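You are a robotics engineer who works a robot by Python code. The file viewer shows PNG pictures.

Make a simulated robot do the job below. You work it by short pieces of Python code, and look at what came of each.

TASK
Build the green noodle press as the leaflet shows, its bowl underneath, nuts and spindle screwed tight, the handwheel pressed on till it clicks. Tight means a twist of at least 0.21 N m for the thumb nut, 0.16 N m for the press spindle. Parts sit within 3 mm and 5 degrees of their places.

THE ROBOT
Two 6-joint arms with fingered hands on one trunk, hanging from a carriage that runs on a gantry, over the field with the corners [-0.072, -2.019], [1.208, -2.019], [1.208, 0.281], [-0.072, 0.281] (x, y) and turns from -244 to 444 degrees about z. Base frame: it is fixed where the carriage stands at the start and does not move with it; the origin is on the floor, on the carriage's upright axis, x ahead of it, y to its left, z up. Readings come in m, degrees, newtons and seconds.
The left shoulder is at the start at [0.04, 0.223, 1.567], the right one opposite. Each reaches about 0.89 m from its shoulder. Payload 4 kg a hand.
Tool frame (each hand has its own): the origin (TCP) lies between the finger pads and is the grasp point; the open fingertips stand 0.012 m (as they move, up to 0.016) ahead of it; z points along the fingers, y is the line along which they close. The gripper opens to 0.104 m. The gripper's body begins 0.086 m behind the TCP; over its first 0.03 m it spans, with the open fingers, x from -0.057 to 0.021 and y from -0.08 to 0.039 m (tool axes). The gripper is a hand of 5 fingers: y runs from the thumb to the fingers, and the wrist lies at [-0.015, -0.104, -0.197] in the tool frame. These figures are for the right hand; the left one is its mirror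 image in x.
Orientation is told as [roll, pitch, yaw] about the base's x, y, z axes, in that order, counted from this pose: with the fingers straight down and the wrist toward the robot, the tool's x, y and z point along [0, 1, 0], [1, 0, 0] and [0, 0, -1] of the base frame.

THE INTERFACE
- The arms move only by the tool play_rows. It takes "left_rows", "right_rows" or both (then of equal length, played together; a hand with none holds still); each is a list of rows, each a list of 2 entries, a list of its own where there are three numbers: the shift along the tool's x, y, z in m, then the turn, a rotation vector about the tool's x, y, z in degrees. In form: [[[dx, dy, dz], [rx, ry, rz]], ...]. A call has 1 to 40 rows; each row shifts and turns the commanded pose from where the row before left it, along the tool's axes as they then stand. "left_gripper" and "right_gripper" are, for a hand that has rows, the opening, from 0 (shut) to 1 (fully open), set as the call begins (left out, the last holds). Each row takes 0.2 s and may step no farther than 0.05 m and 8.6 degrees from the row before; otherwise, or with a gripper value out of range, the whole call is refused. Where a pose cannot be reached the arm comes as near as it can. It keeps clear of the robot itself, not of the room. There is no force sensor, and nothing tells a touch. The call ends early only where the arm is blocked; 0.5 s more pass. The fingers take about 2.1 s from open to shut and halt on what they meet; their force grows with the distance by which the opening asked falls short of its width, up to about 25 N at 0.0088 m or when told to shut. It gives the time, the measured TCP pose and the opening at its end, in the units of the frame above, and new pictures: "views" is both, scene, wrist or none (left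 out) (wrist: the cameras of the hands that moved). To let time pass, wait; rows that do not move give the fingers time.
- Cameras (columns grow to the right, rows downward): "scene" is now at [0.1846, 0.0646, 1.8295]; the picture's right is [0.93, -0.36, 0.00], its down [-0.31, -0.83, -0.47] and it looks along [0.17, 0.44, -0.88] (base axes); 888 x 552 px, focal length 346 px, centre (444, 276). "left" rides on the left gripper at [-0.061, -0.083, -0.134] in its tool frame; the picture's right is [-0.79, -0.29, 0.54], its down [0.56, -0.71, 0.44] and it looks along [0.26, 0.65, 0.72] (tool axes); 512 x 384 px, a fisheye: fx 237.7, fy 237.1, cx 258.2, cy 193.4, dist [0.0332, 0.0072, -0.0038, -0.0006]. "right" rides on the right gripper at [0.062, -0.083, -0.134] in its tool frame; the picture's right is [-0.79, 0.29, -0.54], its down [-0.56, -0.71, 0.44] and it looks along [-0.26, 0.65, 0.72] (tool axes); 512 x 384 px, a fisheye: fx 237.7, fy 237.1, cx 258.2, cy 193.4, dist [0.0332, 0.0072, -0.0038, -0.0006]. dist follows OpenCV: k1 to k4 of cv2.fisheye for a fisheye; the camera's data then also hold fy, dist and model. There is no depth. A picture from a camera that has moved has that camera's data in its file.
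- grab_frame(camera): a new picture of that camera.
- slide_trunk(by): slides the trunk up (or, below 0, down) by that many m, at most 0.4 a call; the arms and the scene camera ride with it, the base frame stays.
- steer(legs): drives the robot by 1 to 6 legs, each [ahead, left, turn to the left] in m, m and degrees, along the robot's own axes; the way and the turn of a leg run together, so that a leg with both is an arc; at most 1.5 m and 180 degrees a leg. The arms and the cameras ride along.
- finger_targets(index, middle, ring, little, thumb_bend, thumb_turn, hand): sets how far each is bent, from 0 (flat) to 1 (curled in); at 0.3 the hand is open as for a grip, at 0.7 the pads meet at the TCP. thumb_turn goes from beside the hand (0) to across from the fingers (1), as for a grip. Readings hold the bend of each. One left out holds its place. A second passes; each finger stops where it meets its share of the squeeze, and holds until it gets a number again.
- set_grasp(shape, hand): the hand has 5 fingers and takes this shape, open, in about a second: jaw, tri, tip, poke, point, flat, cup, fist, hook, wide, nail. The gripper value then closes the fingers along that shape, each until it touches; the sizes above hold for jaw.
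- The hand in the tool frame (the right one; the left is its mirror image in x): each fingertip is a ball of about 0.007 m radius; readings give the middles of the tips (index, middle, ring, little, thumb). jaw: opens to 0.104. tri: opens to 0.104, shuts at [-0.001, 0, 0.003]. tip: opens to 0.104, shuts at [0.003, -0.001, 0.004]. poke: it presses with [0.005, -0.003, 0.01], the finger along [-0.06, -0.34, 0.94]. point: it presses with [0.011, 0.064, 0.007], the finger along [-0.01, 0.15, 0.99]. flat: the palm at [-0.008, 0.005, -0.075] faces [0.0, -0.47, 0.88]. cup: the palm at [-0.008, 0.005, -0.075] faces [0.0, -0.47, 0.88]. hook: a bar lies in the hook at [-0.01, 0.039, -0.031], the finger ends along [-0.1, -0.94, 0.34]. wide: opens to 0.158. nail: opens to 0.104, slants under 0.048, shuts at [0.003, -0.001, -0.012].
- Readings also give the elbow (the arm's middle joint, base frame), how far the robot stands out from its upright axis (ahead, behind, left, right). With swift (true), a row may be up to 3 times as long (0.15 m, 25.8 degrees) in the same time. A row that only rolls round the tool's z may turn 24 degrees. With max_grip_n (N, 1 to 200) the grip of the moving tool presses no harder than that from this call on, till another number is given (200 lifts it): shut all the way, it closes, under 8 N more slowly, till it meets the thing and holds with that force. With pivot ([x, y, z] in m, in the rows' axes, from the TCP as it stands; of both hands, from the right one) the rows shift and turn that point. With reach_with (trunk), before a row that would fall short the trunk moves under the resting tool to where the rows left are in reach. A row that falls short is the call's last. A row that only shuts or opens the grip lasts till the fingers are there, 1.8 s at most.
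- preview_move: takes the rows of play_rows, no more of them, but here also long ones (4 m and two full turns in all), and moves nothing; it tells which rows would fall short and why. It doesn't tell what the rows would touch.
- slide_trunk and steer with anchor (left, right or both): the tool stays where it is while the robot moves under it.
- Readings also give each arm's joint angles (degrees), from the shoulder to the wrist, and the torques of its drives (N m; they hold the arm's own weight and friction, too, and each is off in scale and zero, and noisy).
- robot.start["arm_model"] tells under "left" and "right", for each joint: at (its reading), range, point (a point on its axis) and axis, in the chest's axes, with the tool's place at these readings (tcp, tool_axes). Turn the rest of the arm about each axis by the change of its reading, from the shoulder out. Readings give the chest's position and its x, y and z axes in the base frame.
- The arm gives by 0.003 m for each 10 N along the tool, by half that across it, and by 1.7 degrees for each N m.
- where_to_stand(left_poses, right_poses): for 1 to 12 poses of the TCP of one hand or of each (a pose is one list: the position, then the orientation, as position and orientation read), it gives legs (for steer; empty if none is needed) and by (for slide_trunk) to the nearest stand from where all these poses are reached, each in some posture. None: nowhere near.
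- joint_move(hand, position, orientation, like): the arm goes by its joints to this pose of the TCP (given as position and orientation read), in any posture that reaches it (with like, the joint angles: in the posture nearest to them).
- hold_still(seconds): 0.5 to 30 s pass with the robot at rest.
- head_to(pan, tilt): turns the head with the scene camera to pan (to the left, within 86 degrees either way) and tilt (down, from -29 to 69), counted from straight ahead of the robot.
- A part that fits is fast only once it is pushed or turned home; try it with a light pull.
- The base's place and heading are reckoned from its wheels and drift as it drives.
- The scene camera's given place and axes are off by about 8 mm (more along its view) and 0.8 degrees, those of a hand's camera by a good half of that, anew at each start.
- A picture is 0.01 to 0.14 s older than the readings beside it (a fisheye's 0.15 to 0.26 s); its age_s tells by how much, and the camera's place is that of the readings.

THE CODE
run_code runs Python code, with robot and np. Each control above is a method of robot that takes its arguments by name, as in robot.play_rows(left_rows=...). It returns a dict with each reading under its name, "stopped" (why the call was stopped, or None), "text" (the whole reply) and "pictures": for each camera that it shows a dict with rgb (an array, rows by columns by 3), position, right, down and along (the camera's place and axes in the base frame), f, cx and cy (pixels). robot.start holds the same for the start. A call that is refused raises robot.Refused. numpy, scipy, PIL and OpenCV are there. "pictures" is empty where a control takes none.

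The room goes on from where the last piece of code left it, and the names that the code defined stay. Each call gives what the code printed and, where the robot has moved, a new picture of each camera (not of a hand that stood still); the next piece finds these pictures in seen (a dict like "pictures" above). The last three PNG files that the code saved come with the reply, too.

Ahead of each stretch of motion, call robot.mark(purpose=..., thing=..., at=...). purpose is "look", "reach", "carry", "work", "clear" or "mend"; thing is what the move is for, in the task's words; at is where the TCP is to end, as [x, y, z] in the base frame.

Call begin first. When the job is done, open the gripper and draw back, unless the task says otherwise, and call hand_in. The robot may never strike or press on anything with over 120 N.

Request:
begin()

```text
The code runs in /workdir/runs/start0.
time: 0.0
left_position: [0.4499, 0.4637, 1.1867]
left_orientation: [-0.1, 0.0, -0.2]
left_grip_width: 0.1036
left_shape: jaw
left_bend: [0.3, 0.3, 0.3, 0.3, 0.3, 0.98]
left_fingertips: [[-0.0107, 0.0578, 0.0025], [0.0103, 0.0591, 0.0039], [0.0305, 0.0583, 0.0008], [0.0546, 0.0551, -0.0184], [0.0006, -0.0599, 0.0015]]
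left_joint angles: [-13.7, 57.8, 0.0, 115.9, 40.0, -56.7, 26.2]
left_joint torques: [6.44, 12.56, -1.19, 5.47, -0.85, 0.69, -0.07]
left_elbow: [0.0287, 0.5113, 1.3826]
right_position: [0.5996, 0.0792, 0.9817]
right_orientation: [0.1, 0.1, 0.0]
right_grip_width: 0.1035
right_shape: jaw
right_bend: [0.3, 0.3, 0.3, 0.3, 0.3, 0.98]
right_fingertips: [[0.0108, 0.0584, 0.0018], [-0.0099, 0.0587, 0.0035], [-0.0311, 0.0587, -0.0001], [-0.0545, 0.0551, -0.0178], [-0.0003, -0.0596, 0.0021]]
right_joint angles: [47.2, -21.8, 0.0, 12.4, 135.3, 31.3, -135.7]
right_joint torques: [17.49, -7.3, -0.69, 6.84, 0.4, -0.43, 0.41]
right_elbow: [0.2982, -0.0964, 1.3714]
trunk travel left (down, up): [-0.74, 0.06]
robot x, y, heading: [-0.0013, 0.0031, -0.1]
stands out: [0.675, 0.094, 0.593, 0.295]
chest position: [0.0, 0.0001, 1.5667]
chest axes: [[1.0, 0.0, 0.0], [0.0, 1.0, 0.0], [0.0, 0.0, 1.0]]
head pan, tilt: [69.2, 62.1]
at 0 s; pictures: scene, right, left
```

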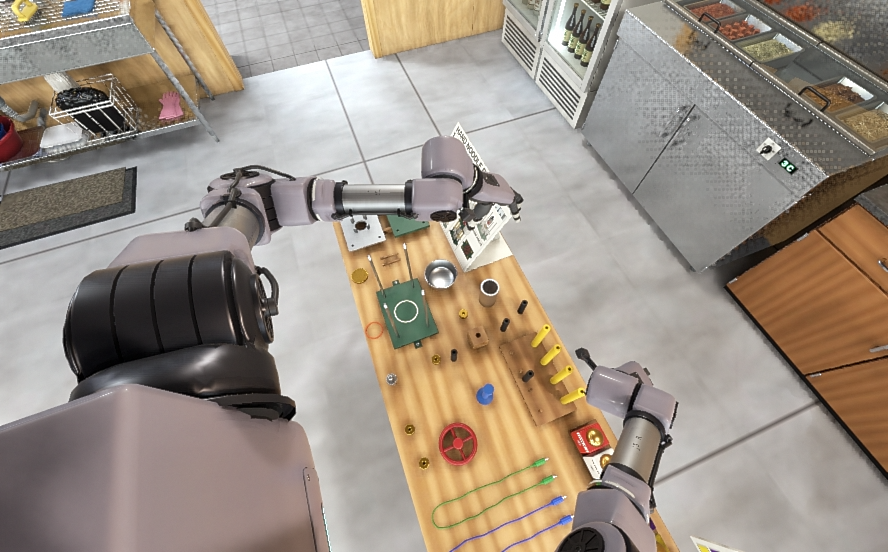

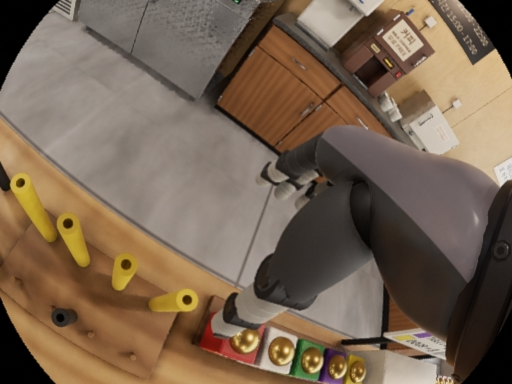

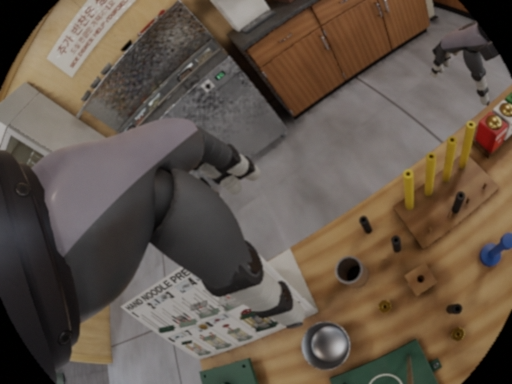

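```python
from PIL import Image
import cv2, json
print({k:(v if k!='pictures' else None) for k,v in robot.start.items() if k not in('text',)})
P=robot.start['pictures']
for k,v in P.items():
    print(k,{a:b for a,b in v.items() if a!='rgb'})
def crop(p,box,s,name):
    im=Image.fromarray(p['rgb']).crop(box)
    im=im.resize((int(im.width*s),int(im.height*s)),Image.LANCZOS); im.save(name)
crop(P['scene'],(320,110,640,500),3.2,'a.png')
crop(P['left'],(100,230,340,384),5,'b.png')
```

```text
{'stopped': None, 'time': 0.0, 'left_position': [0.4499, 0.4637, 1.1867], 'left_orientation': [-0.1, 0.0, -0.2], 'left_grip_width': 0.1036, 'left_shape': 'jaw', 'left_bend': [0.3, 0.3, 0.3, 0.3, 0.3, 0.98], 'left_fingertips': [[-0.0107, 0.0578, 0.0025], [0.0103, 0.0591, 0.0039], [0.0305, 0.0583, 0.0008], [0.0546, 0.0551, -0.0184], [0.0006, -0.0599, 0.0015]], 'left_joint angles': [-13.7, 57.8, 0.0, 115.9, 40.0, -56.7, 26.2], 'left_joint torques': [6.44, 12.56, -1.19, 5.47, -0.85, 0.69, -0.07], 'left_elbow': [0.0287, 0.5113, 1.3826], 'right_position': [0.5996, 0.0792, 0.9817], 'right_orientation': [0.1, 0.1, 0.0], 'right_grip_width': 0.1035, 'right_shape': 'jaw', 'right_bend': [0.3, 0.3, 0.3, 0.3, 0.3, 0.98], 'right_fingertips': [[0.0108, 0.0584, 0.0018], [-0.0099, 0.0587, 0.0035], [-0.0311, 0.0587, -0.0001], [-0.0545, 0.0551, -0.0178], [-0.0003, -0.0596, 0.0021]], 'right_joint angles': [47.2, -21.8, 0.0, 12.4, 135.3, 31.3, -135.7], 'right_joint torques': [17.49, -7.3, -0.69, 6.84, 0.4, -0.43, 0.41], 'right_elbow': [0.2982, -0.0964, 1.3714], 'trunk travel left (down, up)': [-0.74, 0.06], 'robot x, y, heading': [-0.0013, 0.0031, -0.1], 'stands out': [0.675, 0.094, 0.593, 0.295], 'chest position': [0.0, 0.0001, 1.5667], 'chest axes': [[1.0, 0.0, 0.0], [0.0, 1.0, 0.0], [0.0, 0.0, 1.0]], 'head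 pan, tilt': [69.2, 62.1], 'pictures': None, 'arm_model': {'left': {'at': [-13.67, 57.82, 0.0, 115.9, 39.98, -56.71, 26.17], 'range': [[-66.0, 170.0], [-23.0, 147.0], [0.0, 0.0], [2.0, 144.0], [-164.0, 164.0], [-115.0, 115.0], [-172.0, 172.0]], 'point': [[0.04, 0.1523, 0.0], [0.04, 0.223, 0.0], [0.027, 0.3104, -0.0534], [0.0261, 0.5142, -0.1852], [0.1273, 0.5008, -0.2011], [0.3446, 0.4793, -0.1817], [0.3777, 0.4792, -0.2257]], 'axis': [[0.0, -1.0, 0.0], [0.9717, 0.0, -0.2364], [0.0, 0.0, 0.0], [-0.2, -0.5326, -0.8224], [-0.9291, 0.3697, -0.0134], [-0.3532, -0.8973, -0.2648], [-0.6018, 0.0012, 0.7986]], 'slides': [False, False, False, False, False, False, False], 'tcp': [0.449, 0.464, -0.379], 'tool_axes': [[0.0011, 1.0, -0.0007], [1.0, -0.0011, 0.0], [0.0, -0.0007, -1.0]]}, 'right': {'at': [47.21, -21.83, 0.0, 12.42, 135.27, 31.34, -135.71], 'range': [[-66.0, 170.0], [-23.0, 147.0], [0.0, 0.0], [2.0, 144.0], [-164.0, 164.0], [-115.0, 115.0], [-172.0, 172.0]], 'point': [[0.04, -0.1524, 0.0], [0.04, -0.223, 0.0], [0.1103, -0.1846, -0.0651], [0.295, -0.095, -0.1948], [0.3595, -0.0567, -0.2658], [0.4951, 0.0643, -0.3883], [0.5282, 0.0643, -0.4323]], 'axis': [[0.0, -1.0, 0.0], [-0.6793, 0.0, -0.7338], [0.0, 0.0, 0.0], [0.2729, -0.9283, -0.2526], [0.8114, 0.3631, -0.458], [-0.5576, 0.7158, -0.4204], [0.6019, -0.0001, -0.7986]], 'slides': [False, False, False, False, False, False, False], 'tcp': [0.5995, 0.0793, -0.5856], 'tool_axes': [[0.0, 1.0, -0.0001], [1.0, 0.0, 0.0001], [0.0001, -0.0001, -1.0]]}}}
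scene {'position': array([0.1846, 0.0646, 1.8295]), 'right': array([ 0.9348, -0.3552,  0.    ]), 'down': array([-0.3141, -0.8265, -0.4672]), 'along': array([ 0.1659,  0.4367, -0.8842]), 'f': 345.6, 'cx': 444.0, 'cy': 276.0, 'age_s': 0.023}
right {'position': array([0.5173, 0.1411, 1.1149]), 'right': array([ 0.2864, -0.7887,  0.544 ]), 'down': array([-0.7058, -0.5577, -0.4369]), 'along': array([ 0.6479, -0.2589, -0.7164]), 'f': 237.7, 'cx': 258.2, 'cy': 193.4, 'fy': 237.1, 'dist': array([ 0.0332,  0.0072, -0.0038, -0.0006]), 'model': 'fisheye', 'age_s': 0.181}
left {'position': array([0.3666, 0.4021, 1.3213]), 'right': array([-0.2893, -0.7891, -0.5418]), 'down': array([-0.7052,  0.5584, -0.4368]), 'along': array([ 0.6472,  0.2558, -0.7181]), 'f': 237.7, 'cx': 258.2, 'cy': 193.4, 'fy': 237.1, 'dist': array([ 0.0332,  0.0072, -0.0038, -0.0006]), 'model': 'fisheye', 'age_s': 0.189}
at 0 s; pictures: a.png, b.png
```

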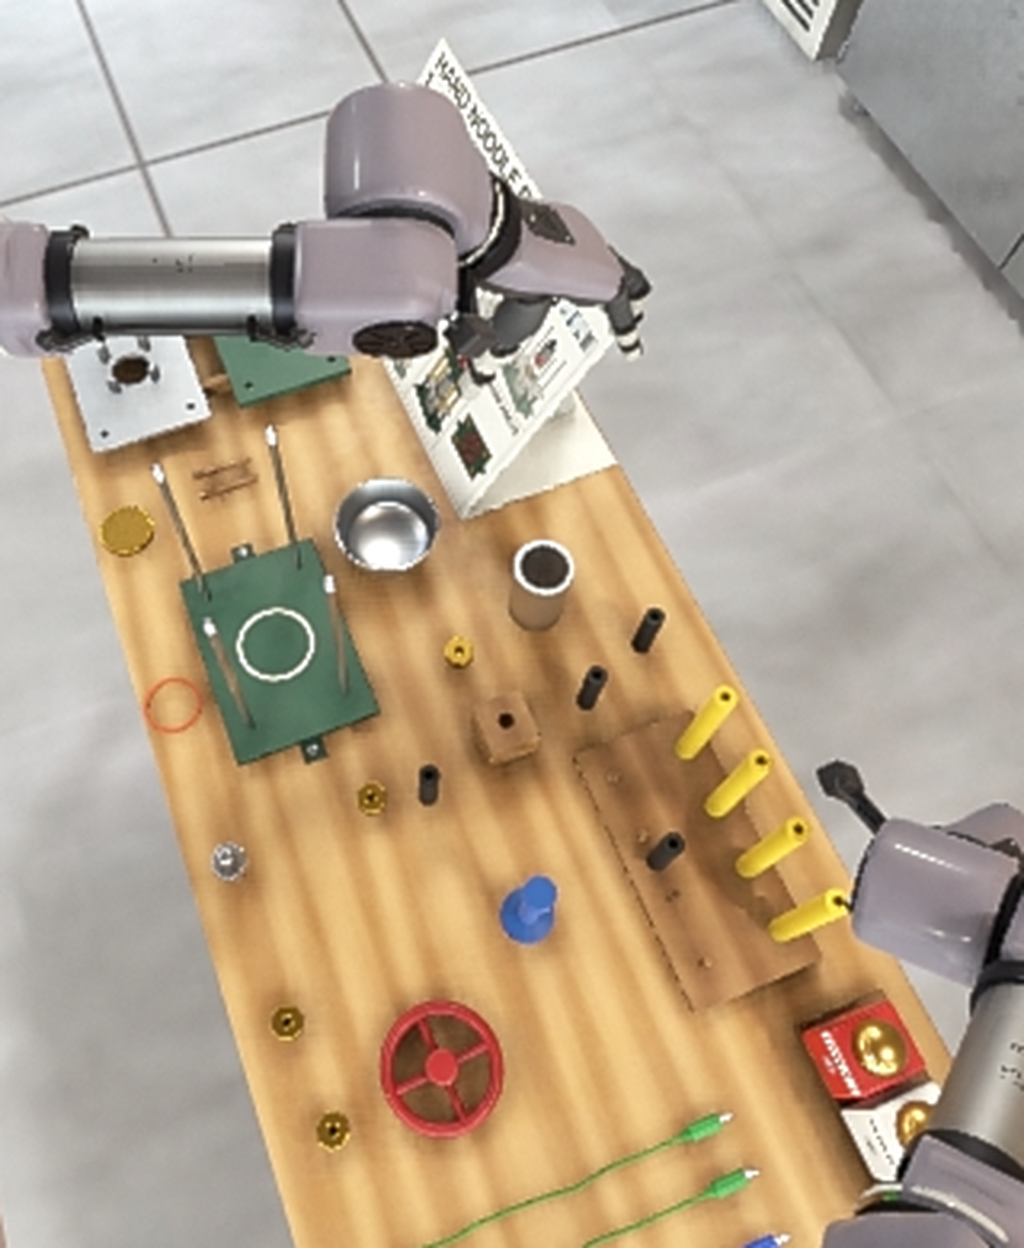

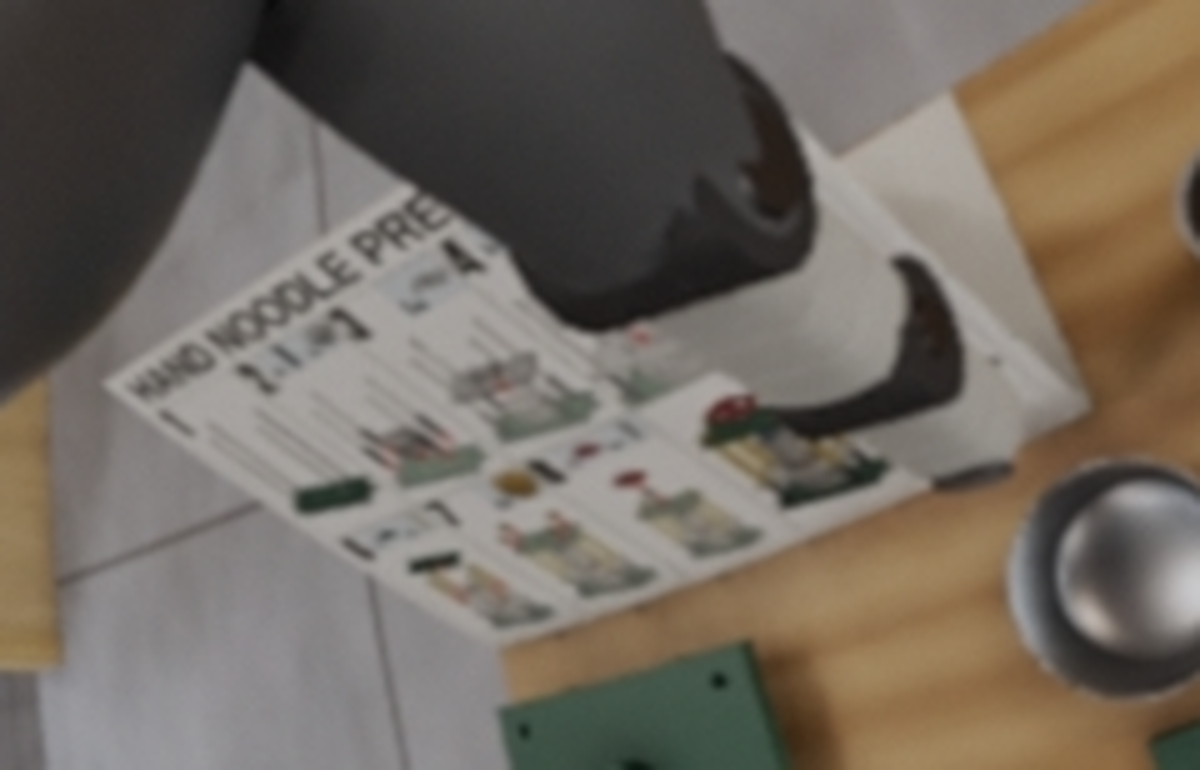

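```python
from scipy.spatial.transform import Rotation as Rot
np.set_printoptions(precision=4,suppress=True,linewidth=150)
def camR(p): return np.array([p['right'],p['down'],p['along']]).T
def ray(p,u,v):
    if p.get('model')=='fisheye':
        x=(u-p['cx'])/p['f']; y=(v-p['cy'])/p['fy']; rd=np.hypot(x,y); th=rd; k=p['dist']
        for _ in range(20): th=rd/(1+k[0]*th**2+k[1]*th**4+k[2]*th**6+k[3]*th**8)
        d=np.array([x/max(rd,1e-9)*np.sin(th),y/max(rd,1e-9)*np.sin(th),np.cos(th)])
    else:
        d=np.array([(u-p['cx'])/p['f'],(v-p['cy'])/p['f'],1.]); d/=np.linalg.norm(d)
    return np.array(p['position']),camR(p)@d
def proj(p,X):
    X=np.asarray(X,float); c=(X-p['position'])@camR(p)
    if p.get('model')=='fisheye':
        r=np.hypot(c[...,0],c[...,1]); th=np.arctan2(r,c[...,2]); k=p['dist']
        rd=th*(1+k[0]*th**2+k[1]*th**4+k[2]*th**6+k[3]*th**8)
        return np.stack([p['cx']+p['f']*rd*c[...,0]/np.maximum(r,1e-9),p['cy']+p['fy']*rd*c[...,1]/np.maximum(r,1e-9)],-1)
    return np.stack([p['cx']+p['f']*c[...,0]/c[...,2],p['cy']+p['f']*c[...,1]/c[...,2]],-1)
def onz(p,u,v,z):
    o,d=ray(p,u,v); return o+d*(z-o[2])/d[2]
def tri(*obs):
    A=np.zeros((3,3));b=np.zeros(3);rs=[]
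    for p,u,v in obs:
        o,d=ray(p,u,v);M=np.eye(3)-np.outer(d,d);A+=M;b+=M@o;rs.append((o,M))
    X=np.linalg.solve(A,b)
    return X,[round(float(np.linalg.norm(M@(X-o))),4) for o,M in rs]
S,L,R_=P['scene'],P['left'],P['right']
print('nut',tri((S,463,313),(L,385,305)))
print('nut2',tri((S,436,359),(L,458,334)))
print('ytop1',tri((S,546.5,327),(L,409,173),(R_,21,182)))
print('ytop4',tri((S,581,391.5),(L,472,124),(R_,188,300)))
print('barrel top',tri((S,489.5,287),(L,349,270)))
print('board corner',tri((S,500,345),(L,420,247)))
print('leaf top left',tri((S,458,122),(L,121,307)))
print('leaf foot',tri((S,513,255),(L,290,249)))
print('green plate corner',tri((S,429,226),(L,249,359)))
print('base corner',tri((S,418,279),(L,416,339)))
```

```text
nut (array([0.3938, 0.4323, 0.78  ]), [0.0033, 0.0033])
nut2 (array([0.2592, 0.3277, 0.7621]), [0.0012, 0.0012])
ytop1 (array([0.5574, 0.263 , 0.9225]), [0.0045, 0.0014, 0.0033])
ytop4 (array([0.5583, 0.086 , 0.9165]), [0.0062, 0.0011, 0.0062])
barrel top (array([0.4836, 0.4542, 0.8658]), [0.0002, 0.0002])
board corner (array([0.4654, 0.2996, 0.7556]), [0.0011, 0.0011])
leaf top left (array([0.6236, 1.0674, 0.9717]), [0.0028, 0.0028])
leaf foot (array([0.64  , 0.5769, 0.771 ]), [0.0041, 0.0041])
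green plate corner (array([0.4141, 0.8326, 0.7249]), [0.0045, 0.0045])
base corner (array([0.2998, 0.4216, 1.0955]), [0.043, 0.043])
at 0 s; pictures: none, as the robot has not moved
```

```python
from PIL import ImageDraw
def rect(p,O,U,V,w,h,res):
    # image with origin O (top-left), right U, down V, size w,h metres
    nx,ny=int(w/res),int(h/res)
    g=np.asarray(O,float)+np.arange(nx)[None,:,None]*res*np.asarray(U,float)+np.arange(ny)[:,None,None]*res*np.asarray(V,float)
    uv=proj(p,g).astype(np.float32)
    return cv2.remap(p['rgb'],uv[...,0],uv[...,1],cv2.INTER_CUBIC)
def top(p,x0,x1,y0,y1,z,res,name=None,step=0.05):
    # right = -y, up = +x
    im=Image.fromarray(rect(p,[x1,y1,z],[0,-1,0],[-1,0,0],y1-y0,x1-x0,res)); d=ImageDraw.Draw(im)
    for x in np.arange(np.ceil(x0/step)*step,x1,step):
        v=(x1-x)/res; d.line([(0,v),(8,v)],fill=(255,0,0)); d.text((10,v-5),'%.3f'%x,fill=(255,0,0))
        for y in np.arange(np.ceil(y0/step)*step,y1,step):
            u=(y1-y)/res; d.line([(u-2,v),(u+2,v)],fill=(0,255,255)); d.line([(u,v-2),(u,v+2)],fill=(0,255,255))
    for y in np.arange(np.ceil(y0/step)*step,y1,step):
        u=(y1-y)/res; d.line([(u,0),(u,8)],fill=(255,0,0)); d.text((u-12,10),'%.3f'%y,fill=(255,0,0))
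    if name: im.save(name)
    return im
top(S,0.05,0.75,-0.1,1.1,0.755,0.0008,'a.png')
top(L,0.05,0.75,-0.1,1.1,0.755,0.0008,'b.png')
print(onz(L,200,358,0.755),onz(S,463,271,0.755),onz(S,513,255,0.755))
```

```text
[0.456  0.9863 0.755 ] [0.4563 0.5901 0.755 ] [0.6512 0.5869 0.755 ]
at 0 s; pictures: a.png, b.png
```

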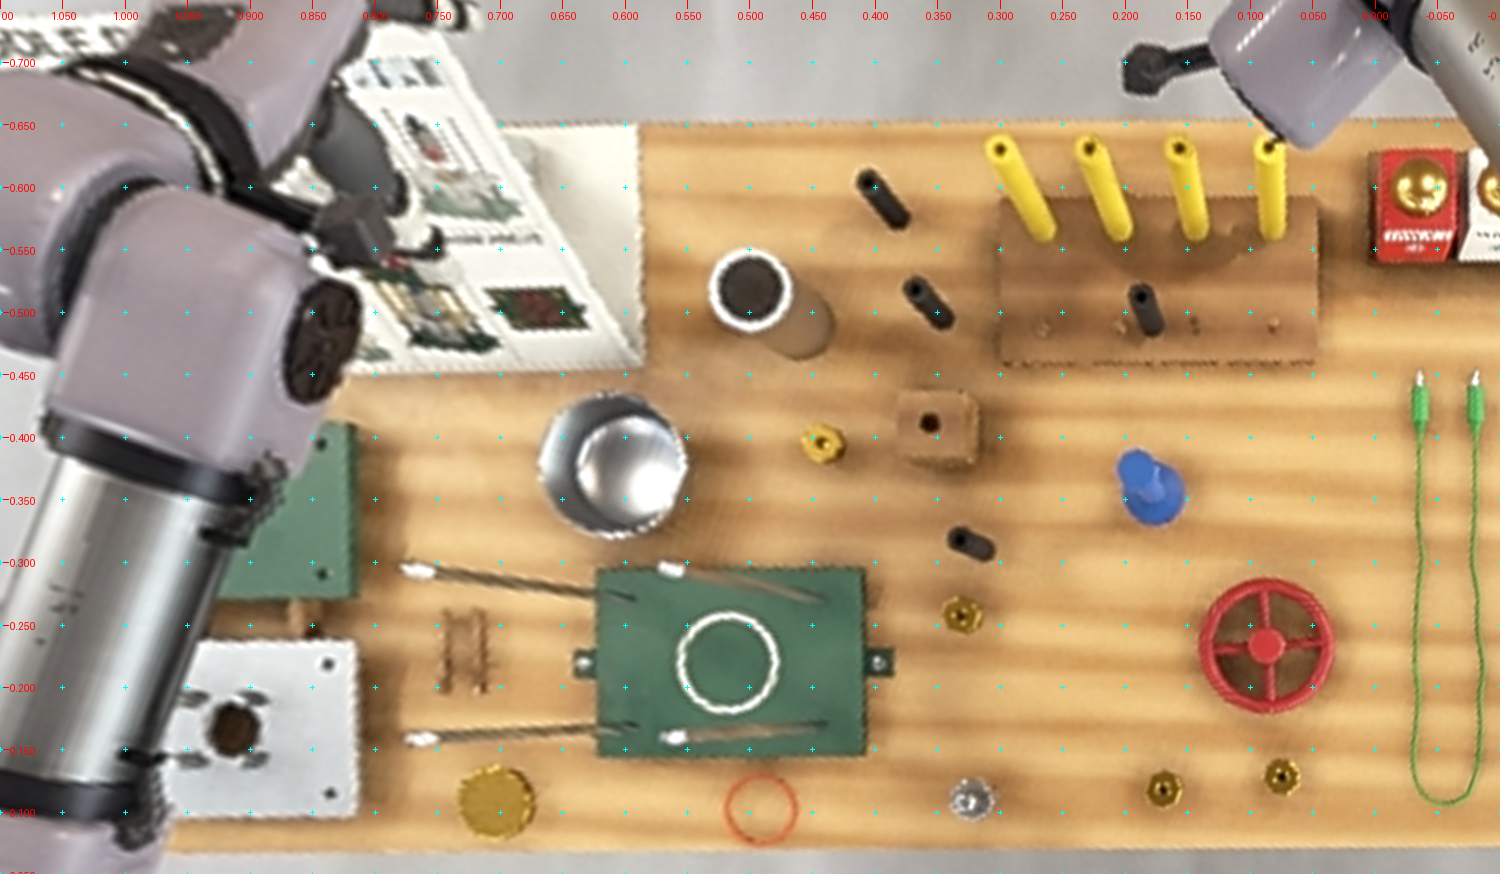

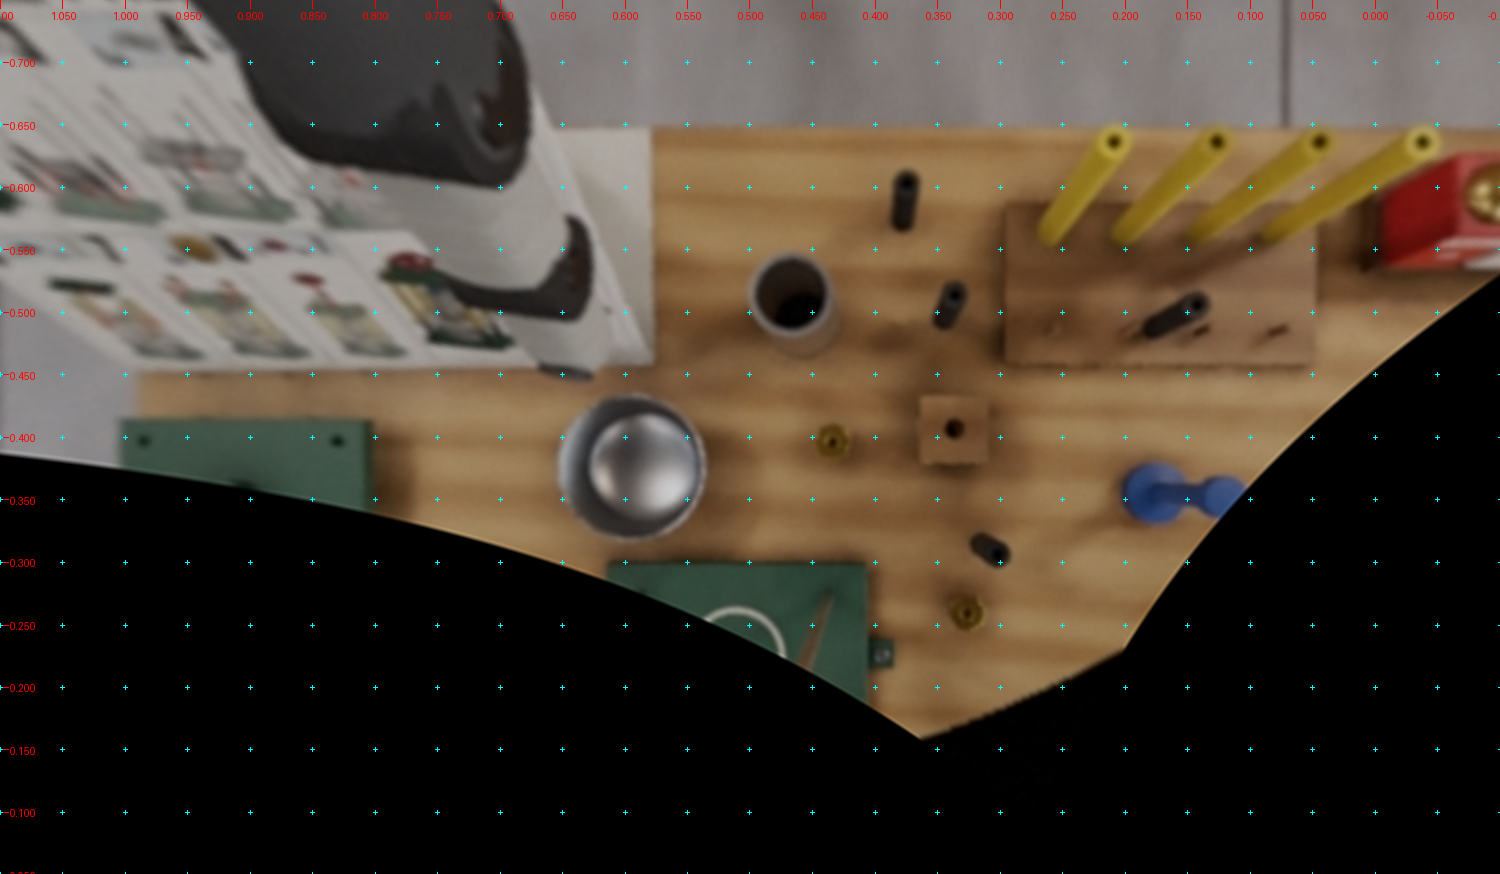

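```python
from scipy.optimize import least_squares
AM=robot.start['arm_model']
R0=np.array([[0,1,0],[1,0,0],[0,0,-1.]]).T
def ori2R(o): return Rot.from_euler('xyz',o,degrees=True).as_matrix()@R0
def R2ori(R): return Rot.from_matrix(R@R0.T).as_euler('xyz',degrees=True)
def rv(v): return Rot.from_rotvec(np.radians(v)).as_matrix()
def Rz(a): return rv([0,0,a])
def rod_(ax,a):
    K=np.array([[0,-ax[2],ax[1]],[ax[2],0,-ax[0]],[-ax[1],ax[0],0]]); return np.eye(3)+np.sin(a)*K+(1-np.cos(a))*K@K
JI=[0,1,3,4,5,6]
MD={h:dict(at=np.array(AM[h]['at']),pt=np.array(AM[h]['point']),ax=np.array([np.array(a)/max(np.linalg.norm(a),1e-9) for a in AM[h]['axis']]),tcp=np.array(AM[h]['tcp']),R=Rot.from_matrix(np.array(AM[h]['tool_axes']).T).as_matrix(),rg=np.array(AM[h]['range'])) for h in('left','right')}
def fk(h,q,full=False):
    m=MD[h];R=np.eye(3);t=np.zeros(3);pts=[];axs=[]
    for i in JI:
        pts.append(R@m['pt'][i]+t);axs.append(R@m['ax'][i])
        Ri=rod_(m['ax'][i],np.radians(q[i]-m['at'][i])); t=t+R@(m['pt'][i]-Ri@m['pt'][i]); R=R@Ri
    if full: return R@m['tcp']+t,R@m['R'],np.array(pts),np.array(axs)
    return R@m['tcp']+t,R@m['R']
def ik(h,p,R,q0,chest,it=60):
    # chest=(x,y,z,heading)
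    C=Rz(chest[3]);pc=C.T@(np.asarray(p)-np.array(chest[:3]));Rc=C.T@R
    q=np.array(q0,float);rg=MD[h]['rg']
    for _ in range(it):
        a,B,pts,axs=fk(h,q,True)
        e=np.r_[pc-a,0.3*Rot.from_matrix(Rc@B.T).as_rotvec()]
        if np.linalg.norm(e)<1e-4: break
        J=np.r_[np.cross(axs,a-pts).T,0.3*axs.T]
        dq=np.linalg.solve(J.T@J+1e-4*np.eye(6),J.T@e); n=np.abs(dq).max()
        if n>0.3: dq*=0.3/n
        q[JI]+=np.degrees(dq); q=np.clip(q,rg[:,0],rg[:,1])
    return q,np.linalg.norm(e)
def margin(h,q):
    rg=MD[h]['rg']; return np.minimum(q-rg[:,0],rg[:,1]-q)[JI].min()
def ikall(h,p,R,chest,n=30):
    rs=np.random.RandomState(0);rg=MD[h]['rg'];out=[]
    for _ in range(n):
        q,e=ik(h,p,R,rs.uniform(rg[:,0],rg[:,1]),chest)
        if e<1e-3 and all(np.abs(q-o).max()>5 for o in out): out.append(q)
    return out
for h in('left','right'):
    a,B,pts,axs=fk(h,MD[h]['at'],True); print(h,pts,np.linalg.norm(np.diff(pts,axis=0),axis=1)); print((pts-a)@B,axs@B)
o,d=ray(L,121,307); print('leaflet top left',o+d*(0.987-o[1])/d[1])
o,d=ray(S,458,122); print('leaflet top left',o+d*(0.992-o[1])/d[1])
print(robot.start['text'])
```

```text
left [[ 0.04    0.1523  0.    ]
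 [ 0.04    0.223   0.    ]
 [ 0.0261  0.5142 -0.1852]
 [ 0.1273  0.5008 -0.2011]
 [ 0.3446  0.4793 -0.1817]
 [ 0.3777  0.4792 -0.2257]] [0.0707 0.3454 0.1033 0.2192 0.0551]
[[-0.3124 -0.4087 -0.3788]
 [-0.2417 -0.4087 -0.3788]
 [ 0.0496 -0.423  -0.1938]
 [ 0.0363 -0.3217 -0.1779]
 [ 0.015  -0.1044 -0.1973]
 [ 0.015  -0.0713 -0.1533]] [[-1.      0.0011  0.0007]
 [ 0.0012  0.9717  0.2364]
 [-0.5322 -0.1994  0.8228]
 [ 0.3687 -0.9295  0.0131]
 [-0.8975 -0.3522  0.2654]
 [-0.     -0.6018 -0.7986]]
right [[ 0.04   -0.1524  0.    ]
 [ 0.04   -0.223   0.    ]
 [ 0.295  -0.095  -0.1948]
 [ 0.3595 -0.0567 -0.2658]
 [ 0.4951  0.0643 -0.3883]
 [ 0.5282  0.0643 -0.4323]] [0.0706 0.3455 0.1033 0.2192 0.0551]
[[-0.2318 -0.5594 -0.5856]
 [-0.3024 -0.5594 -0.5856]
 [-0.1743 -0.3045 -0.3908]
 [-0.136  -0.24   -0.3198]
 [-0.015  -0.1044 -0.1973]
 [-0.015  -0.0713 -0.1533]] [[-1.     -0.      0.0001]
 [ 0.0001 -0.6794  0.7338]
 [-0.9283  0.2729  0.2527]
 [ 0.3632  0.8114  0.4581]
 [ 0.7158 -0.5576  0.4203]
 [-0.      0.6018  0.7986]]
leaflet top left [0.5951 0.987  1.0138]
leaflet top left [0.5878 0.992  1.0365]
time: 0.0
left_position: [0.4499, 0.4637, 1.1867]
left_orientation: [-0.1, 0.0, -0.2]
left_grip_width: 0.1036
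left_shape: jaw
left_bend: [0.3, 0.3, 0.3, 0.3, 0.3, 0.98]
left_fingertips: [[-0.0107, 0.0578, 0.0025], [0.0103, 0.0591, 0.0039], [0.0305, 0.0583, 0.0008], [0.0546, 0.0551, -0.0184], [0.0006, -0.0599, 0.0015]]
left_joint angles: [-13.7, 57.8, 0.0, 115.9, 40.0, -56.7, 26.2]
left_joint torques: [6.44, 12.56, -1.19, 5.47, -0.85, 0.69, -0.07]
left_elbow: [0.0287, 0.5113, 1.3826]
right_position: [0.5996, 0.0792, 0.9817]
right_orientation: [0.1, 0.1, 0.0]
right_grip_width: 0.1035
right_shape: jaw
right_bend: [0.3, 0.3, 0.3, 0.3, 0.3, 0.98]
right_fingertips: [[0.0108, 0.0584, 0.0018], [-0.0099, 0.0587, 0.0035], [-0.0311, 0.0587, -0.0001], [-0.0545, 0.0551, -0.0178], [-0.0003, -0.0596, 0.0021]]
right_joint angles: [47.2, -21.8, 0.0, 12.4, 135.3, 31.3, -135.7]
right_joint torques: [17.49, -7.3, -0.69, 6.84, 0.4, -0.43, 0.41]
right_elbow: [0.2982, -0.0964, 1.3714]
trunk travel left (down, up): [-0.74, 0.06]
robot x, y, heading: [-0.0013, 0.0031, -0.1]
stands out: [0.675, 0.094, 0.593, 0.295]
chest position: [0.0, 0.0001, 1.5667]
chest axes: [[1.0, 0.0, 0.0], [0.0, 1.0, 0.0], [0.0, 0.0, 1.0]]
head pan, tilt: [69.2, 62.1]
at 0 s; pictures: none, as the robot has not moved
```

```python
CAM={'left':(np.array([-0.061,-0.083,-0.134]),None),'right':(np.array([0.062,-0.083,-0.134]),None)}
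for h in CAM:
    Rt=ori2R(robot.start[h+'_orientation']); p=P[h]
    CAM[h]=(Rt.T@(p['position']-np.array(robot.start[h+'_position'])),Rot.from_matrix(Rt.T@camR(p)).as_matrix())
print(CAM)
def vcam(h,p,R):
    c,Rc=CAM[h];M=R@Rc
    return dict(position=np.asarray(p)+R@c,right=M[:,0],down=M[:,1],along=M[:,2],f=237.7,fy=237.1,cx=258.2,cy=193.4,dist=P['left']['dist'],model='fisheye')
# yaw ranges with fingers straight down
def yawrange(h,p,chest,pitch=0):
    out=[]
    sols=[]
    for yaw in range(-180,180,15):
        R=Rz(yaw)@ori2R([0,pitch,0])
        ok=False
        for q0 in ([10,30,0,80,0,0,0],[10,30,0,80,90,40,-90],[10,30,0,80,-90,40,90],[10,60,0,80,60,-60,30]):
            q,e=ik(h,p,R,q0,chest,30)
            if e<1e-3 and margin(h,q)>3: ok=True;break
        out.append('#' if ok else '.')
    return ''.join(out[:12])+'|'+''.join(out[12:])
import time;t=time.time()
for chest in [(-0.06,0.275,1.45,15),(-0.06,0.275,1.3,15),(-0.06,0.275,1.45,40),(0.15,0.2,1.45,80)]:
    print(chest)
    for nm,p in dict(presslo=(0.22,0.51,0.85),presshi=(0.22,0.51,1.07),plate=(0.34,0.9,0.79),yel=(0.56,0.17,0.88),nut=(0.12,0.1,0.77)).items():
        print('%8s'%nm,yawrange('left',p,chest),yawrange('right',p,chest))
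print(time.time()-t)
```

```text
{'left': (array([-0.0621, -0.0831, -0.1345]), array([[-0.7892,  0.5567,  0.2593],
       [-0.2865, -0.7072,  0.6463],
       [ 0.5432,  0.4358,  0.7176]])), 'right': (array([ 0.0621, -0.0825, -0.1329]), array([[-0.7877, -0.5584, -0.2601],
       [ 0.2855, -0.7051,  0.6492],
       [-0.5459,  0.4371,  0.7148]]))}
(-0.06, 0.275, 1.45, 15)
 presslo ...#########|#..###...#.. ............|............
 presshi .......####.|............ ............|............
   plate ............|............ ............|............
     yel ............|............ ......######|#######.....
     nut ............|............ #.##########|############
(-0.06, 0.275, 1.3, 15)
 presslo ......######|...#........ ............|............
 presshi .........#..|............ ............|............
   plate ..........##|##########.. ............|............
     yel ............|............ .....#######|###########.
     nut ............|............ .........###|.##########.
(-0.06, 0.275, 1.45, 40)
 presslo ......######|............ ............|......######
 presshi .........#..|............ ............|........#...
   plate ............|............ ............|............
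     yel ............|............ ...#########|###########.
     nut ............|............ ###.########|############
(0.15, 0.2, 1.45, 80)
 presslo ..........##|###......... ##..........|........####
 presshi ............|............ ............|..........#.
   plate ............|............ ............|............
     yel ............|............ ############|#...........
     nut .........###|###......... ##..........|..........##
30.987714290618896
at 0 s; pictures: none, as the robot has not moved
```

```python
def brod(ax,a):
    K=np.array([[0,-ax[2],ax[1]],[ax[2],0,-ax[0]],[-ax[1],ax[0],0]]); return np.eye(3)+np.sin(a)[:,None,None]*K+(1-np.cos(a))[:,None,None]*(K@K)
def bfk(h,Q):
    m=MD[h];n=len(Q);R=np.tile(np.eye(3),(n,1,1));t=np.zeros((n,3));pts=[];axs=[]
    for i in JI:
        pts.append(R@m['pt'][i]+t);axs.append(R@m['ax'][i])
        Rn=R@brod(m['ax'][i],np.radians(Q[:,i]-m['at'][i])); t=pts[-1]-Rn@m['pt'][i]; R=Rn
    return R@m['tcp']+t,R@m['R'],np.stack(pts,1),np.stack(axs,1)
def bik(h,Pc,Rc,Q,it=35):
    Q=np.array(Q,float);rg=MD[h]['rg']
    for _ in range(it):
        a,B,pts,axs=bfk(h,Q)
        e=np.c_[Pc-a,0.3*Rot.from_matrix(Rc@B.transpose(0,2,1)).as_rotvec()]
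        Jt=np.concatenate([np.cross(axs,a[:,None]-pts),0.3*axs],2)
        dq=np.linalg.solve(Jt@Jt.transpose(0,2,1)+1e-4*np.eye(6),Jt@e[:,:,None])[:,:,0]
        n=np.abs(dq).max(1,keepdims=True);dq*=np.minimum(1,0.4/np.maximum(n,1e-9))
        Q[:,JI]+=np.degrees(dq);Q=np.clip(Q,rg[:,0],rg[:,1])
    return Q,np.linalg.norm(e,axis=1)
def bmargin(h,Q):
    rg=MD[h]['rg']; return np.minimum(Q-rg[:,0],rg[:,1]-Q)[:,JI].min(1)
SEEDS=np.array([[10,30,0,80,0,0,0],[10,30,0,80,90,40,-90],[10,30,0,80,-90,40,90],[10,60,0,80,60,-60,30],[10,60,0,80,-60,-60,-30],[10,30,0,80,0,-60,120],[10,30,0,80,0,-60,-120]],float)
def reach(h,poses,chest):
    C=Rz(chest[3]);Pc=np.array([C.T@(np.asarray(p)-np.array(chest[:3])) for p,R in poses]);Rc=np.array([C.T@R for p,R in poses])
    k=len(SEEDS);Q,e=bik(h,np.repeat(Pc,k,0),np.repeat(Rc,k,0),np.tile(SEEDS,(len(poses),1)))
    m=np.where(e<1e-3,bmargin(h,Q),-1).reshape(-1,k); i=m.argmax(1)
    return m.max(1),Q.reshape(-1,k,7)[np.arange(len(poses)),i]
def yr(h,p,chest,Rb=R0):
    m,Q=reach(h,[(p,Rz(y)@Rb) for y in range(-180,180,15)],chest)
    s=''.join('#' if a>10 else '+' if a>2 else '.' for a in m); return s[:12]+'|'+s[12:]
t=time.time()
for dz in(-0.35,-0.5,-0.65):
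  print('dz',dz,'right hand; columns y=0.1,-0.05,-0.2,-0.35')
  for x in (0.2,0.3,0.4,0.5,0.6):
    print(x,'  '.join(yr('right',(x,y,dz),(0,0,0,0)) for y in(0.1,-0.05,-0.2,-0.35)))
print(time.time()-t)
```

```text
dz -0.35 right hand; columns y=0.1,-0.05,-0.2,-0.35
0.2 ............|............  ............|............  ............|.....++#+...  ............|..........#+
0.3 ............|............  ............|....++......  ............|...+###+....  .......++...|.......###..
0.4 ............|............  ............|....#+......  .........++.|.++###+.....  .......+###+|+######+....
0.5 ............|........+...  ............|...+##+.....  .......++#+.|+#####+.....  ......+#####|######+.....
0.6 ............|.....++.....  ...........+|...+#####...  .....+++##++|#######+++..  ....++######|#######+....
dz -0.5 right hand; columns y=0.1,-0.05,-0.2,-0.35
0.2 ............|............  ............|..++####....  .........++.|.++######...  ....+#######|+++++#####+.
0.3 ............|............  ............|...+####....  ........+#+.|.+######+...  ....+#######|#########+..
0.4 ............|............  ............|...+####+...  .....++++#+.|+#######+...  ....+#######|########+...
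0.5 ............|......+++...  ...+........|...+#####+++  ...+++####++|#########++.  ...++#######|#########++.
0.6 ............|....+.......  ..........++|..++###.....  .....#####+#|#######.....  .....#######|#####.......
dz -0.65 right hand; columns y=0.1,-0.05,-0.2,-0.35
0.2 ............|............  .+..........|..#######+..  .++##+++###+|+##########+  ++##########|############
0.3 ............|.....++.....  .++.........|..+######+..  ..++######++|##########++  .+##########|###########+
0.4 ............|....++++....  ....+......+|..+######++.  ..+#######+#|############  .+##########|##########..
0.5 ............|...+........  .........+++|..+####.....  ......######|#######.....  .....#######|#####.......
0.6 ............|............  ............|+...........  .........###|###.........  .........+##|#...........
1.7092232704162598
at 0 s; pictures: none, as the robot has not moved
```

```python
mask=np.zeros((384,512),np.uint8)
cv2.fillPoly(mask,[np.array([(0,150),(35,165),(70,138),(140,122),(180,117),(200,125),(235,148),(258,165),(255,180),(215,190),(235,215),(250,245),(290,285),(310,320),(285,328),(250,312),(215,295),(190,272),(150,245),(120,290),(75,325),(60,365),(45,384),(0,384)])],1)
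yy,xx=np.mgrid[:384,:512]; mask[np.hypot(xx-256,yy-192)>275]=1
mask[0]=mask[-1]=1;mask[:,0]=mask[:,-1]=1
from scipy.ndimage import distance_transform_edt as edt, map_coordinates
SD=edt(1-mask)-edt(mask)
LO=np.array([0.593,0.988,1.02]);LU=np.array([0,-1.,0]);LV=np.array([-0.137,0,-0.265]);LV/=np.linalg.norm(LV);LN=np.cross(LV,LU);LN*=-np.sign(LN[0])
G=np.array([[LO+LU*a+LV*b for a in np.linspace(0.01,0.39,7)] for b in np.linspace(0.03,0.29,5)])
def sdv(uv):
    uc=np.clip(uv,[0,0],[511,383]); return map_coordinates(SD,[uc[...,1].ravel(),uc[...,0].ravel()],order=1)-np.linalg.norm(uv-uc,axis=-1).ravel()
chest=(-0.06,0.275,1.5667,0)
from scipy.optimize import minimize
def cost(x,v=False):
    q=np.zeros(7);q[JI]=x;p,R=fk('left',q);p=Rz(chest[3])@p+chest[:3];R=Rz(chest[3])@R
    uv=proj(vcam('left',p,R),G);s=sdv(uv)
    du=np.linalg.norm(np.diff(uv,axis=1),axis=-1)/0.0633;dv=np.linalg.norm(np.diff(uv,axis=0),axis=-1)/0.065
    resn=np.r_[du.ravel(),dv.ravel()]
    tips=p+np.array([[0,0.07,0.01],[0.06,0.06,0],[0,-0.07,0.01]])@R.T
    dl=((tips-LO)@LN).min()
    c=(1000/resn).mean()+0.3*(1000/resn).max()+(np.maximum(0,8-s)**2).sum()*1e-3+1e3*max(0,0.07-dl)**2+0.01*max(0,6-margin('left',q))**2+1e3*max(0,0.92-tips[:,2].min())**2
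    if v: print(q.round(),p,R2ori(R),'res',(1000/resn).mean(),(1000/resn).max(),'s',s.min(),'dl',dl,'c',c); return p,R
    return c
rs=np.random.RandomState(1);res=[]
for k in range(14):
    x0=MD['left']['at'][JI]+rs.randn(6)*[20,15,20,30,30,50]
    r=minimize(cost,x0,method='BFGS',options=dict(maxiter=80,eps=1e-3));res.append((r.fun,r.x))
res.sort(key=lambda a:a[0])
for f,x in res[:8]: cost(x,True)
```

```text
[ -4.  24.   0.  79.  40.  -7. -89.] [0.4665 0.7754 1.0338] [ 63.8599   0.1581 -47.2661] res 1.2761936931295306 1.775723104079997 s 6.352960137495529 dl 0.06859329292068443 c 1.8147786292157448
[  3.  33.   0.  54. -66.  28.  19.] [0.4774 0.7911 1.0422] [ 54.4359   3.3443 -58.967 ] res 1.3265741373538684 1.6369042892631485 s 5.991333737795394 dl 0.07024477616855503 c 1.824657019340258
[ -7.  28.   0.  61.  -6.  25. -32.] [0.4273 0.8163 1.0385] [ 65.5201 -11.7647 -48.3726] res 1.3255928511274808 1.6669217383356374 s 6.182311803861589 dl 0.11345556651499103 c 1.8329381575077885
[ -4.  20.   0.  67. -24.   6. -34.] [0.4615 0.7564 1.0297] [ 66.7806   3.9056 -47.8942] res 1.3005968730717603 1.881056755720656 s 7.397499602838224 dl 0.06978837628891343 c 1.8653405391053475
[-15.  36.   0.  66.  41.   1.  24.] [0.325  0.8696 0.9606] [-19.6529 -17.3644  34.9012] res 1.5514279788250978 1.8786164649522472 s 5.398350157573007 dl 0.16380977725457946 c 2.1275224798558923
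[-21.  38.   0.  80. -48.  22.  -1.] [0.3841 0.7373 1.0693] [ 62.1114   6.7191 -69.4204] res 1.604685869991243 1.8347095840323895 s 4.056532494161471 dl 0.17336566523215483 c 2.183717645842337
[ -7.  40.   0.  72.  52. -44.  77.] [0.3521 0.8252 0.9795] [-33.5347  34.2804  73.993 ] res 1.5811701847175859 2.1432119461620087 s 7.858375089066498 dl 0.15633202269385527 c 2.2271488204344694
[-23.  30.   0.  87.  12. -33.  77.] [0.2836 0.7581 0.9542] [-24.0476  10.1926  55.0735] res 1.6433845689858757 2.272216992338747 s 4.840046473813214 dl 0.19762037156067896 c 2.3457646234638605
at 0 s; pictures: none, as the robot has not moved
```

```python
from scipy.spatial.transform import Slerp
from scipy.interpolate import CubicSpline, PchipInterpolator
ST=dict(robot.start)
def upd(r):
    global ST
    ST.update({k:v for k,v in r.items() if k!='pictures'}); return r
def pose(h): return np.array(ST[h+'_position']),ori2R(ST[h+'_orientation'])
def chest_now():
    a=np.array(ST['chest axes']); return (*ST['chest position'],np.degrees(np.arctan2(a[0][1],a[0][0])))
CMD={h:pose(h) for h in('left','right')}
def sync(h=None):
    for k in ([h] if h else ['left','right']): CMD[k]=pose(k)
def angd(A,B): return np.degrees(np.linalg.norm(Rot.from_matrix(A.T@B).as_rotvec()))
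def mkpath(start,wps,v=0.04,w=8.0,n=None,blend=0.03,ease=True):
    # start, wps: (p,R); returns list of poses, corners rounded
    ps=[start]+list(wps);P_=[];Q_=[]
    for (a,A),(b,B) in zip(ps[:-1],ps[1:]):
        a=np.asarray(a,float);b=np.asarray(b,float);c=max(np.linalg.norm(b-a)/v,angd(A,B)/w,1e-3);k=max(2,int(c*20))
        r=Rot.from_matrix(A.T@B).as_rotvec()
        for s in np.arange(k)/k: P_.append(a+(b-a)*s);Q_.append(Rot.from_matrix(A)*Rot.from_rotvec(r*s))
    P_.append(np.asarray(ps[-1][0],float));Q_.append(Rot.from_matrix(ps[-1][1]))
    P_=np.array(P_);q=np.array([x.as_quat() for x in Q_])
    for i in range(1,len(q)):
        if q[i]@q[i-1]<0:q[i]*=-1
    k=int(blend/v*20)
    if k>0 and len(ps)>2:
        X=np.c_[P_,q];Y=X.copy()
        for i in range(len(X)):
            kk=min(k,i,len(X)-1-i);Y[i]=X[i-kk:i+kk+1].mean(0)
        P_=Y[:,:3];q=Y[:,3:]/np.linalg.norm(Y[:,3:],axis=1,keepdims=True)
    RR=Rot.from_quat(q)
    dc=np.maximum(np.linalg.norm(np.diff(P_,axis=0),axis=1)/v,np.degrees((RR[:-1].inv()*RR[1:]).magnitude())/w)+1e-9
    cs=np.r_[0,np.cumsum(dc)];T=cs[-1]
    N=n or max(1,int(np.ceil(T+(1.6 if ease and T>2 else 0))))
    wt=np.ones(N)
    if ease and N>=4: wt[0]=wt[-1]=0.4;wt[1]=wt[-2]=0.8
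    s=np.minimum(np.cumsum(wt)/wt.sum()*T,T);sl=Slerp(cs,RR)
    return [(np.array([np.interp(x,cs,P_[:,j]) for j in range(3)]),sl(x).as_matrix()) for x in s]
def torows(start,path):
    rows=[];a,A=start
    for b,B in path:
        rows.append([(A.T@(b-a)).tolist(),np.degrees(Rot.from_matrix(A.T@B).as_rotvec()).tolist()]);a,A=b,B
    return rows
def track(h,path,q=None,chest=None,v=True):
    q=np.array(ST[h+'_joint angles'] if q is None else q,float);chest=chest or chest_now();Q=[];E=[]
    for p,R in path:
        q,e=ik(h,p,R,q,chest,40);Q.append(q);E.append(e)
    Q=np.array(Q)
    if v: print(h,'n',len(path),'maxerr %.4f'%max(E),'minmargin %.0f'%bmargin(h,Q).min(),'maxstep %.0f'%(np.abs(np.diff(Q,axis=0)).max() if len(Q)>1 else 0),'end',Q[-1].round())
    return Q,np.array(E)
def rep(r,hs):
    for h in hs:
        p,R=pose(h);print(h,p,ST[h+'_orientation'],'err mm',((p-CMD[h][0])*1000).round(1),'deg %.2f'%angd(R,CMD[h][1]),'w',ST[h+'_grip_width'],'q',ST[h+'_joint angles'])
    if r['stopped']: print('STOPPED',r['stopped'])
def play(paths,grip=None,views=None,quiet=False,**kw):
    N=max(len(p) for p in paths.values());r=None
    for i in range(0,N,40):
        a=dict(kw)
        for h,p in paths.items():
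            p=list(p)+[p[-1]]*(N-len(p));seg=p[i:i+40]
            a[h+'_rows']=torows(CMD[h],seg)
            if grip and h in grip and grip[h] is not None and i==0: a[h+'_gripper']=float(grip[h])
        if views and i+40>=N: a['views']=views
        r=upd(robot.play_rows(**a))
        for h,p in paths.items(): CMD[h]=(list(p)+[p[-1]]*(N-len(p)))[min(i+39,N-1)]
        if r['stopped']: break
    if not quiet or r['stopped']: rep(r,paths.keys())
    return r
def go(h,wps,grip=None,v=0.04,w=8.0,blend=0.03,n=None,check=True,ease=True,**kw):
    path=mkpath(CMD[h],wps,v,w,n=n,blend=blend,ease=ease)
    if check:
        Q,E=track(h,path,v=False)
        if E.max()>0.003:
            track(h,path);raise RuntimeError('unreachable row %d'%E.argmax())
    return play({h:path},{h:grip},**kw)
chest=(-0.06,0.18,1.5667,0)
res=[]
for x0 in ([-4,24,79,40,-7,-89],[3,33,54,-66,28,19],[0,40,70,30,-20,-60],[-7,28,61,-6,25,-32]):
    r=minimize(cost,x0,method='BFGS',options=dict(maxiter=80,eps=1e-3));res.append(cost(r.x,True))
    st=(CMD['left'][0]+[-0.06,0.18,0],CMD['left'][1])
    track('left',mkpath(st,[res[-1]]),chest=chest)
```

```text
[ -0.  35.   0.  72.  52. -12. -92.] [0.4605 0.7845 1.0468] [ 60.6495   4.6391 -43.5086] res 1.358100640057412 1.8195567926012837 s 6.621028140997794 dl 0.07513249944687161 c 1.905982912217848
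left n 11 maxerr 0.0001 minmargin 30 maxstep 19 end [ -0.  35.   0.  72.  52. -12. -92.]
[ 16.  34.   0.  25. -34.  39. -10.] [0.4708 0.815  1.0389] [ 59.0785  -4.9107 -48.2704] res 1.260504388815419 1.5472613201767924 s 5.894338587560867 dl 0.07048833192083222 c 1.7336411979431827
left n 11 maxerr 0.0001 minmargin 13 maxstep 39 end [  12.   43.    0.   48.  127.  -28. -159.]
[  1.  31.   0.  70.  28.  -9. -68.] [0.4687 0.7776 1.0537] [ 60.6756   2.4711 -38.6272] res 1.3525225962564937 1.9300846032393266 s 6.544566437743953 dl 0.06904278118928957 c 1.934775336932329
left n 11 maxerr 0.0000 minmargin 30 maxstep 13 end [  1.  31.   0.  70.  28.  -9. -68.]
[ 26.  34.   0.   8. -35.  48. -15.] [0.4715 0.8233 1.036 ] [ 58.2476  -6.9563 -48.1365] res 1.2483217452495923 1.506870218472124 s 4.213632077407245 dl 0.06957296378788212 c 1.7252457757587656
left n 11 maxerr 0.0001 minmargin 8 maxstep 44 end [  16.   43.    0.   38.  131.  -35. -164.]
at 0 s; pictures: none, as the robot has not moved
```

```python
robot.mark(purpose='look',thing='leaflet',at=[0.465,0.79,1.045])
pr=mkpath(CMD['right'],[(np.array([0.50,-0.22,1.08]),R0)])
track('right',pr)
play({'right':pr})
r=upd(robot.steer(legs=[[-0.06,0.18,0]]));print(r['text']);S1=r['pictures']['scene'];sync()
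L1=robot.grab_frame(camera='left')['pictures']['left']
pl=np.array([0.465,0.79,1.045]);Rl=ori2R([60,3,-45])
r=go('left',[(pl,Rl)],views='both')
L2=r['pictures']['left'];S2=r['pictures']['scene']
Image.fromarray(rect(L2,LO-0.02*LU-0.02*LV,LU,LV,0.44,0.34,0.0003)).save('a.png')
```

```text
right n 10 maxerr 1.5902 minmargin 0 maxstep 54 end [170. -23.   0.   2.  99.  53. 172.]
right [0.5977 0.0723 0.982 ] [0.1, 0.1, 0.0] err mm [ 97.7 292.3 -98. ] deg 0.14 w 0.1035 q [52.9, -21.7, 0.0, 2.3, 131.1, 28.1, -128.4]
time: 2.5
left_position: [0.3878, 0.6479, 1.1868]
left_orientation: [-0.1, 0.0, -0.1]
left_grip_width: 0.1036
left_shape: jaw
left_bend: [0.3, 0.3, 0.3, 0.3, 0.3, 0.98]
left_fingertips: [[-0.0107, 0.0578, 0.0025], [0.0103, 0.0591, 0.0039], [0.0305, 0.0583, 0.0008], [0.0546, 0.0551, -0.0184], [0.0006, -0.0599, 0.0015]]
left_joint angles: [-13.7, 57.8, 0.0, 115.9, 40.0, -56.7, 26.2]
left_joint torques: [6.77, 11.98, -1.13, 5.75, -0.86, 0.63, -0.06]
left_elbow: [-0.0344, 0.6964, 1.3804]
right_position: [0.5363, 0.2566, 0.9834]
right_orientation: [0.1, 0.1, 0.1]
right_grip_width: 0.1035
right_shape: jaw
right_bend: [0.3, 0.3, 0.3, 0.3, 0.3, 0.98]
right_fingertips: [[0.0108, 0.0584, 0.0018], [-0.0099, 0.0587, 0.0035], [-0.0311, 0.0587, -0.0001], [-0.0545, 0.0551, -0.0178], [-0.0003, -0.0596, 0.0021]]
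right_joint angles: [53.0, -21.7, 0.0, 2.2, 131.0, 28.1, -128.3]
right_joint torques: [18.32, -6.72, -0.22, 6.1, 0.34, -0.4, 0.31]
right_elbow: [0.2531, 0.0901, 1.3995]
trunk travel left (down, up): [-0.74, 0.06]
robot x, y, heading: [-0.0635, 0.1868, 0.2]
stands out: [0.673, 0.094, 0.593, 0.295]
chest position: [-0.0603, 0.1833, 1.5676]
chest axes: [[1.0, 0.0016, 0.0], [-0.0016, 1.0, 0.0001], [0.0, -0.0001, 1.0]]
head pan, tilt: [69.2, 62.1]
left [0.4638 0.7897 1.0468] [60.1, 3.2, -44.9] err mm [-1.2 -0.3  1.8] deg 0.24 w 0.1037 q [1.2, 36.7, 0.0, 70.6, 66.5, -12.9, -104.3]
at 5 s; pictures: scene, right, left, a.png
```

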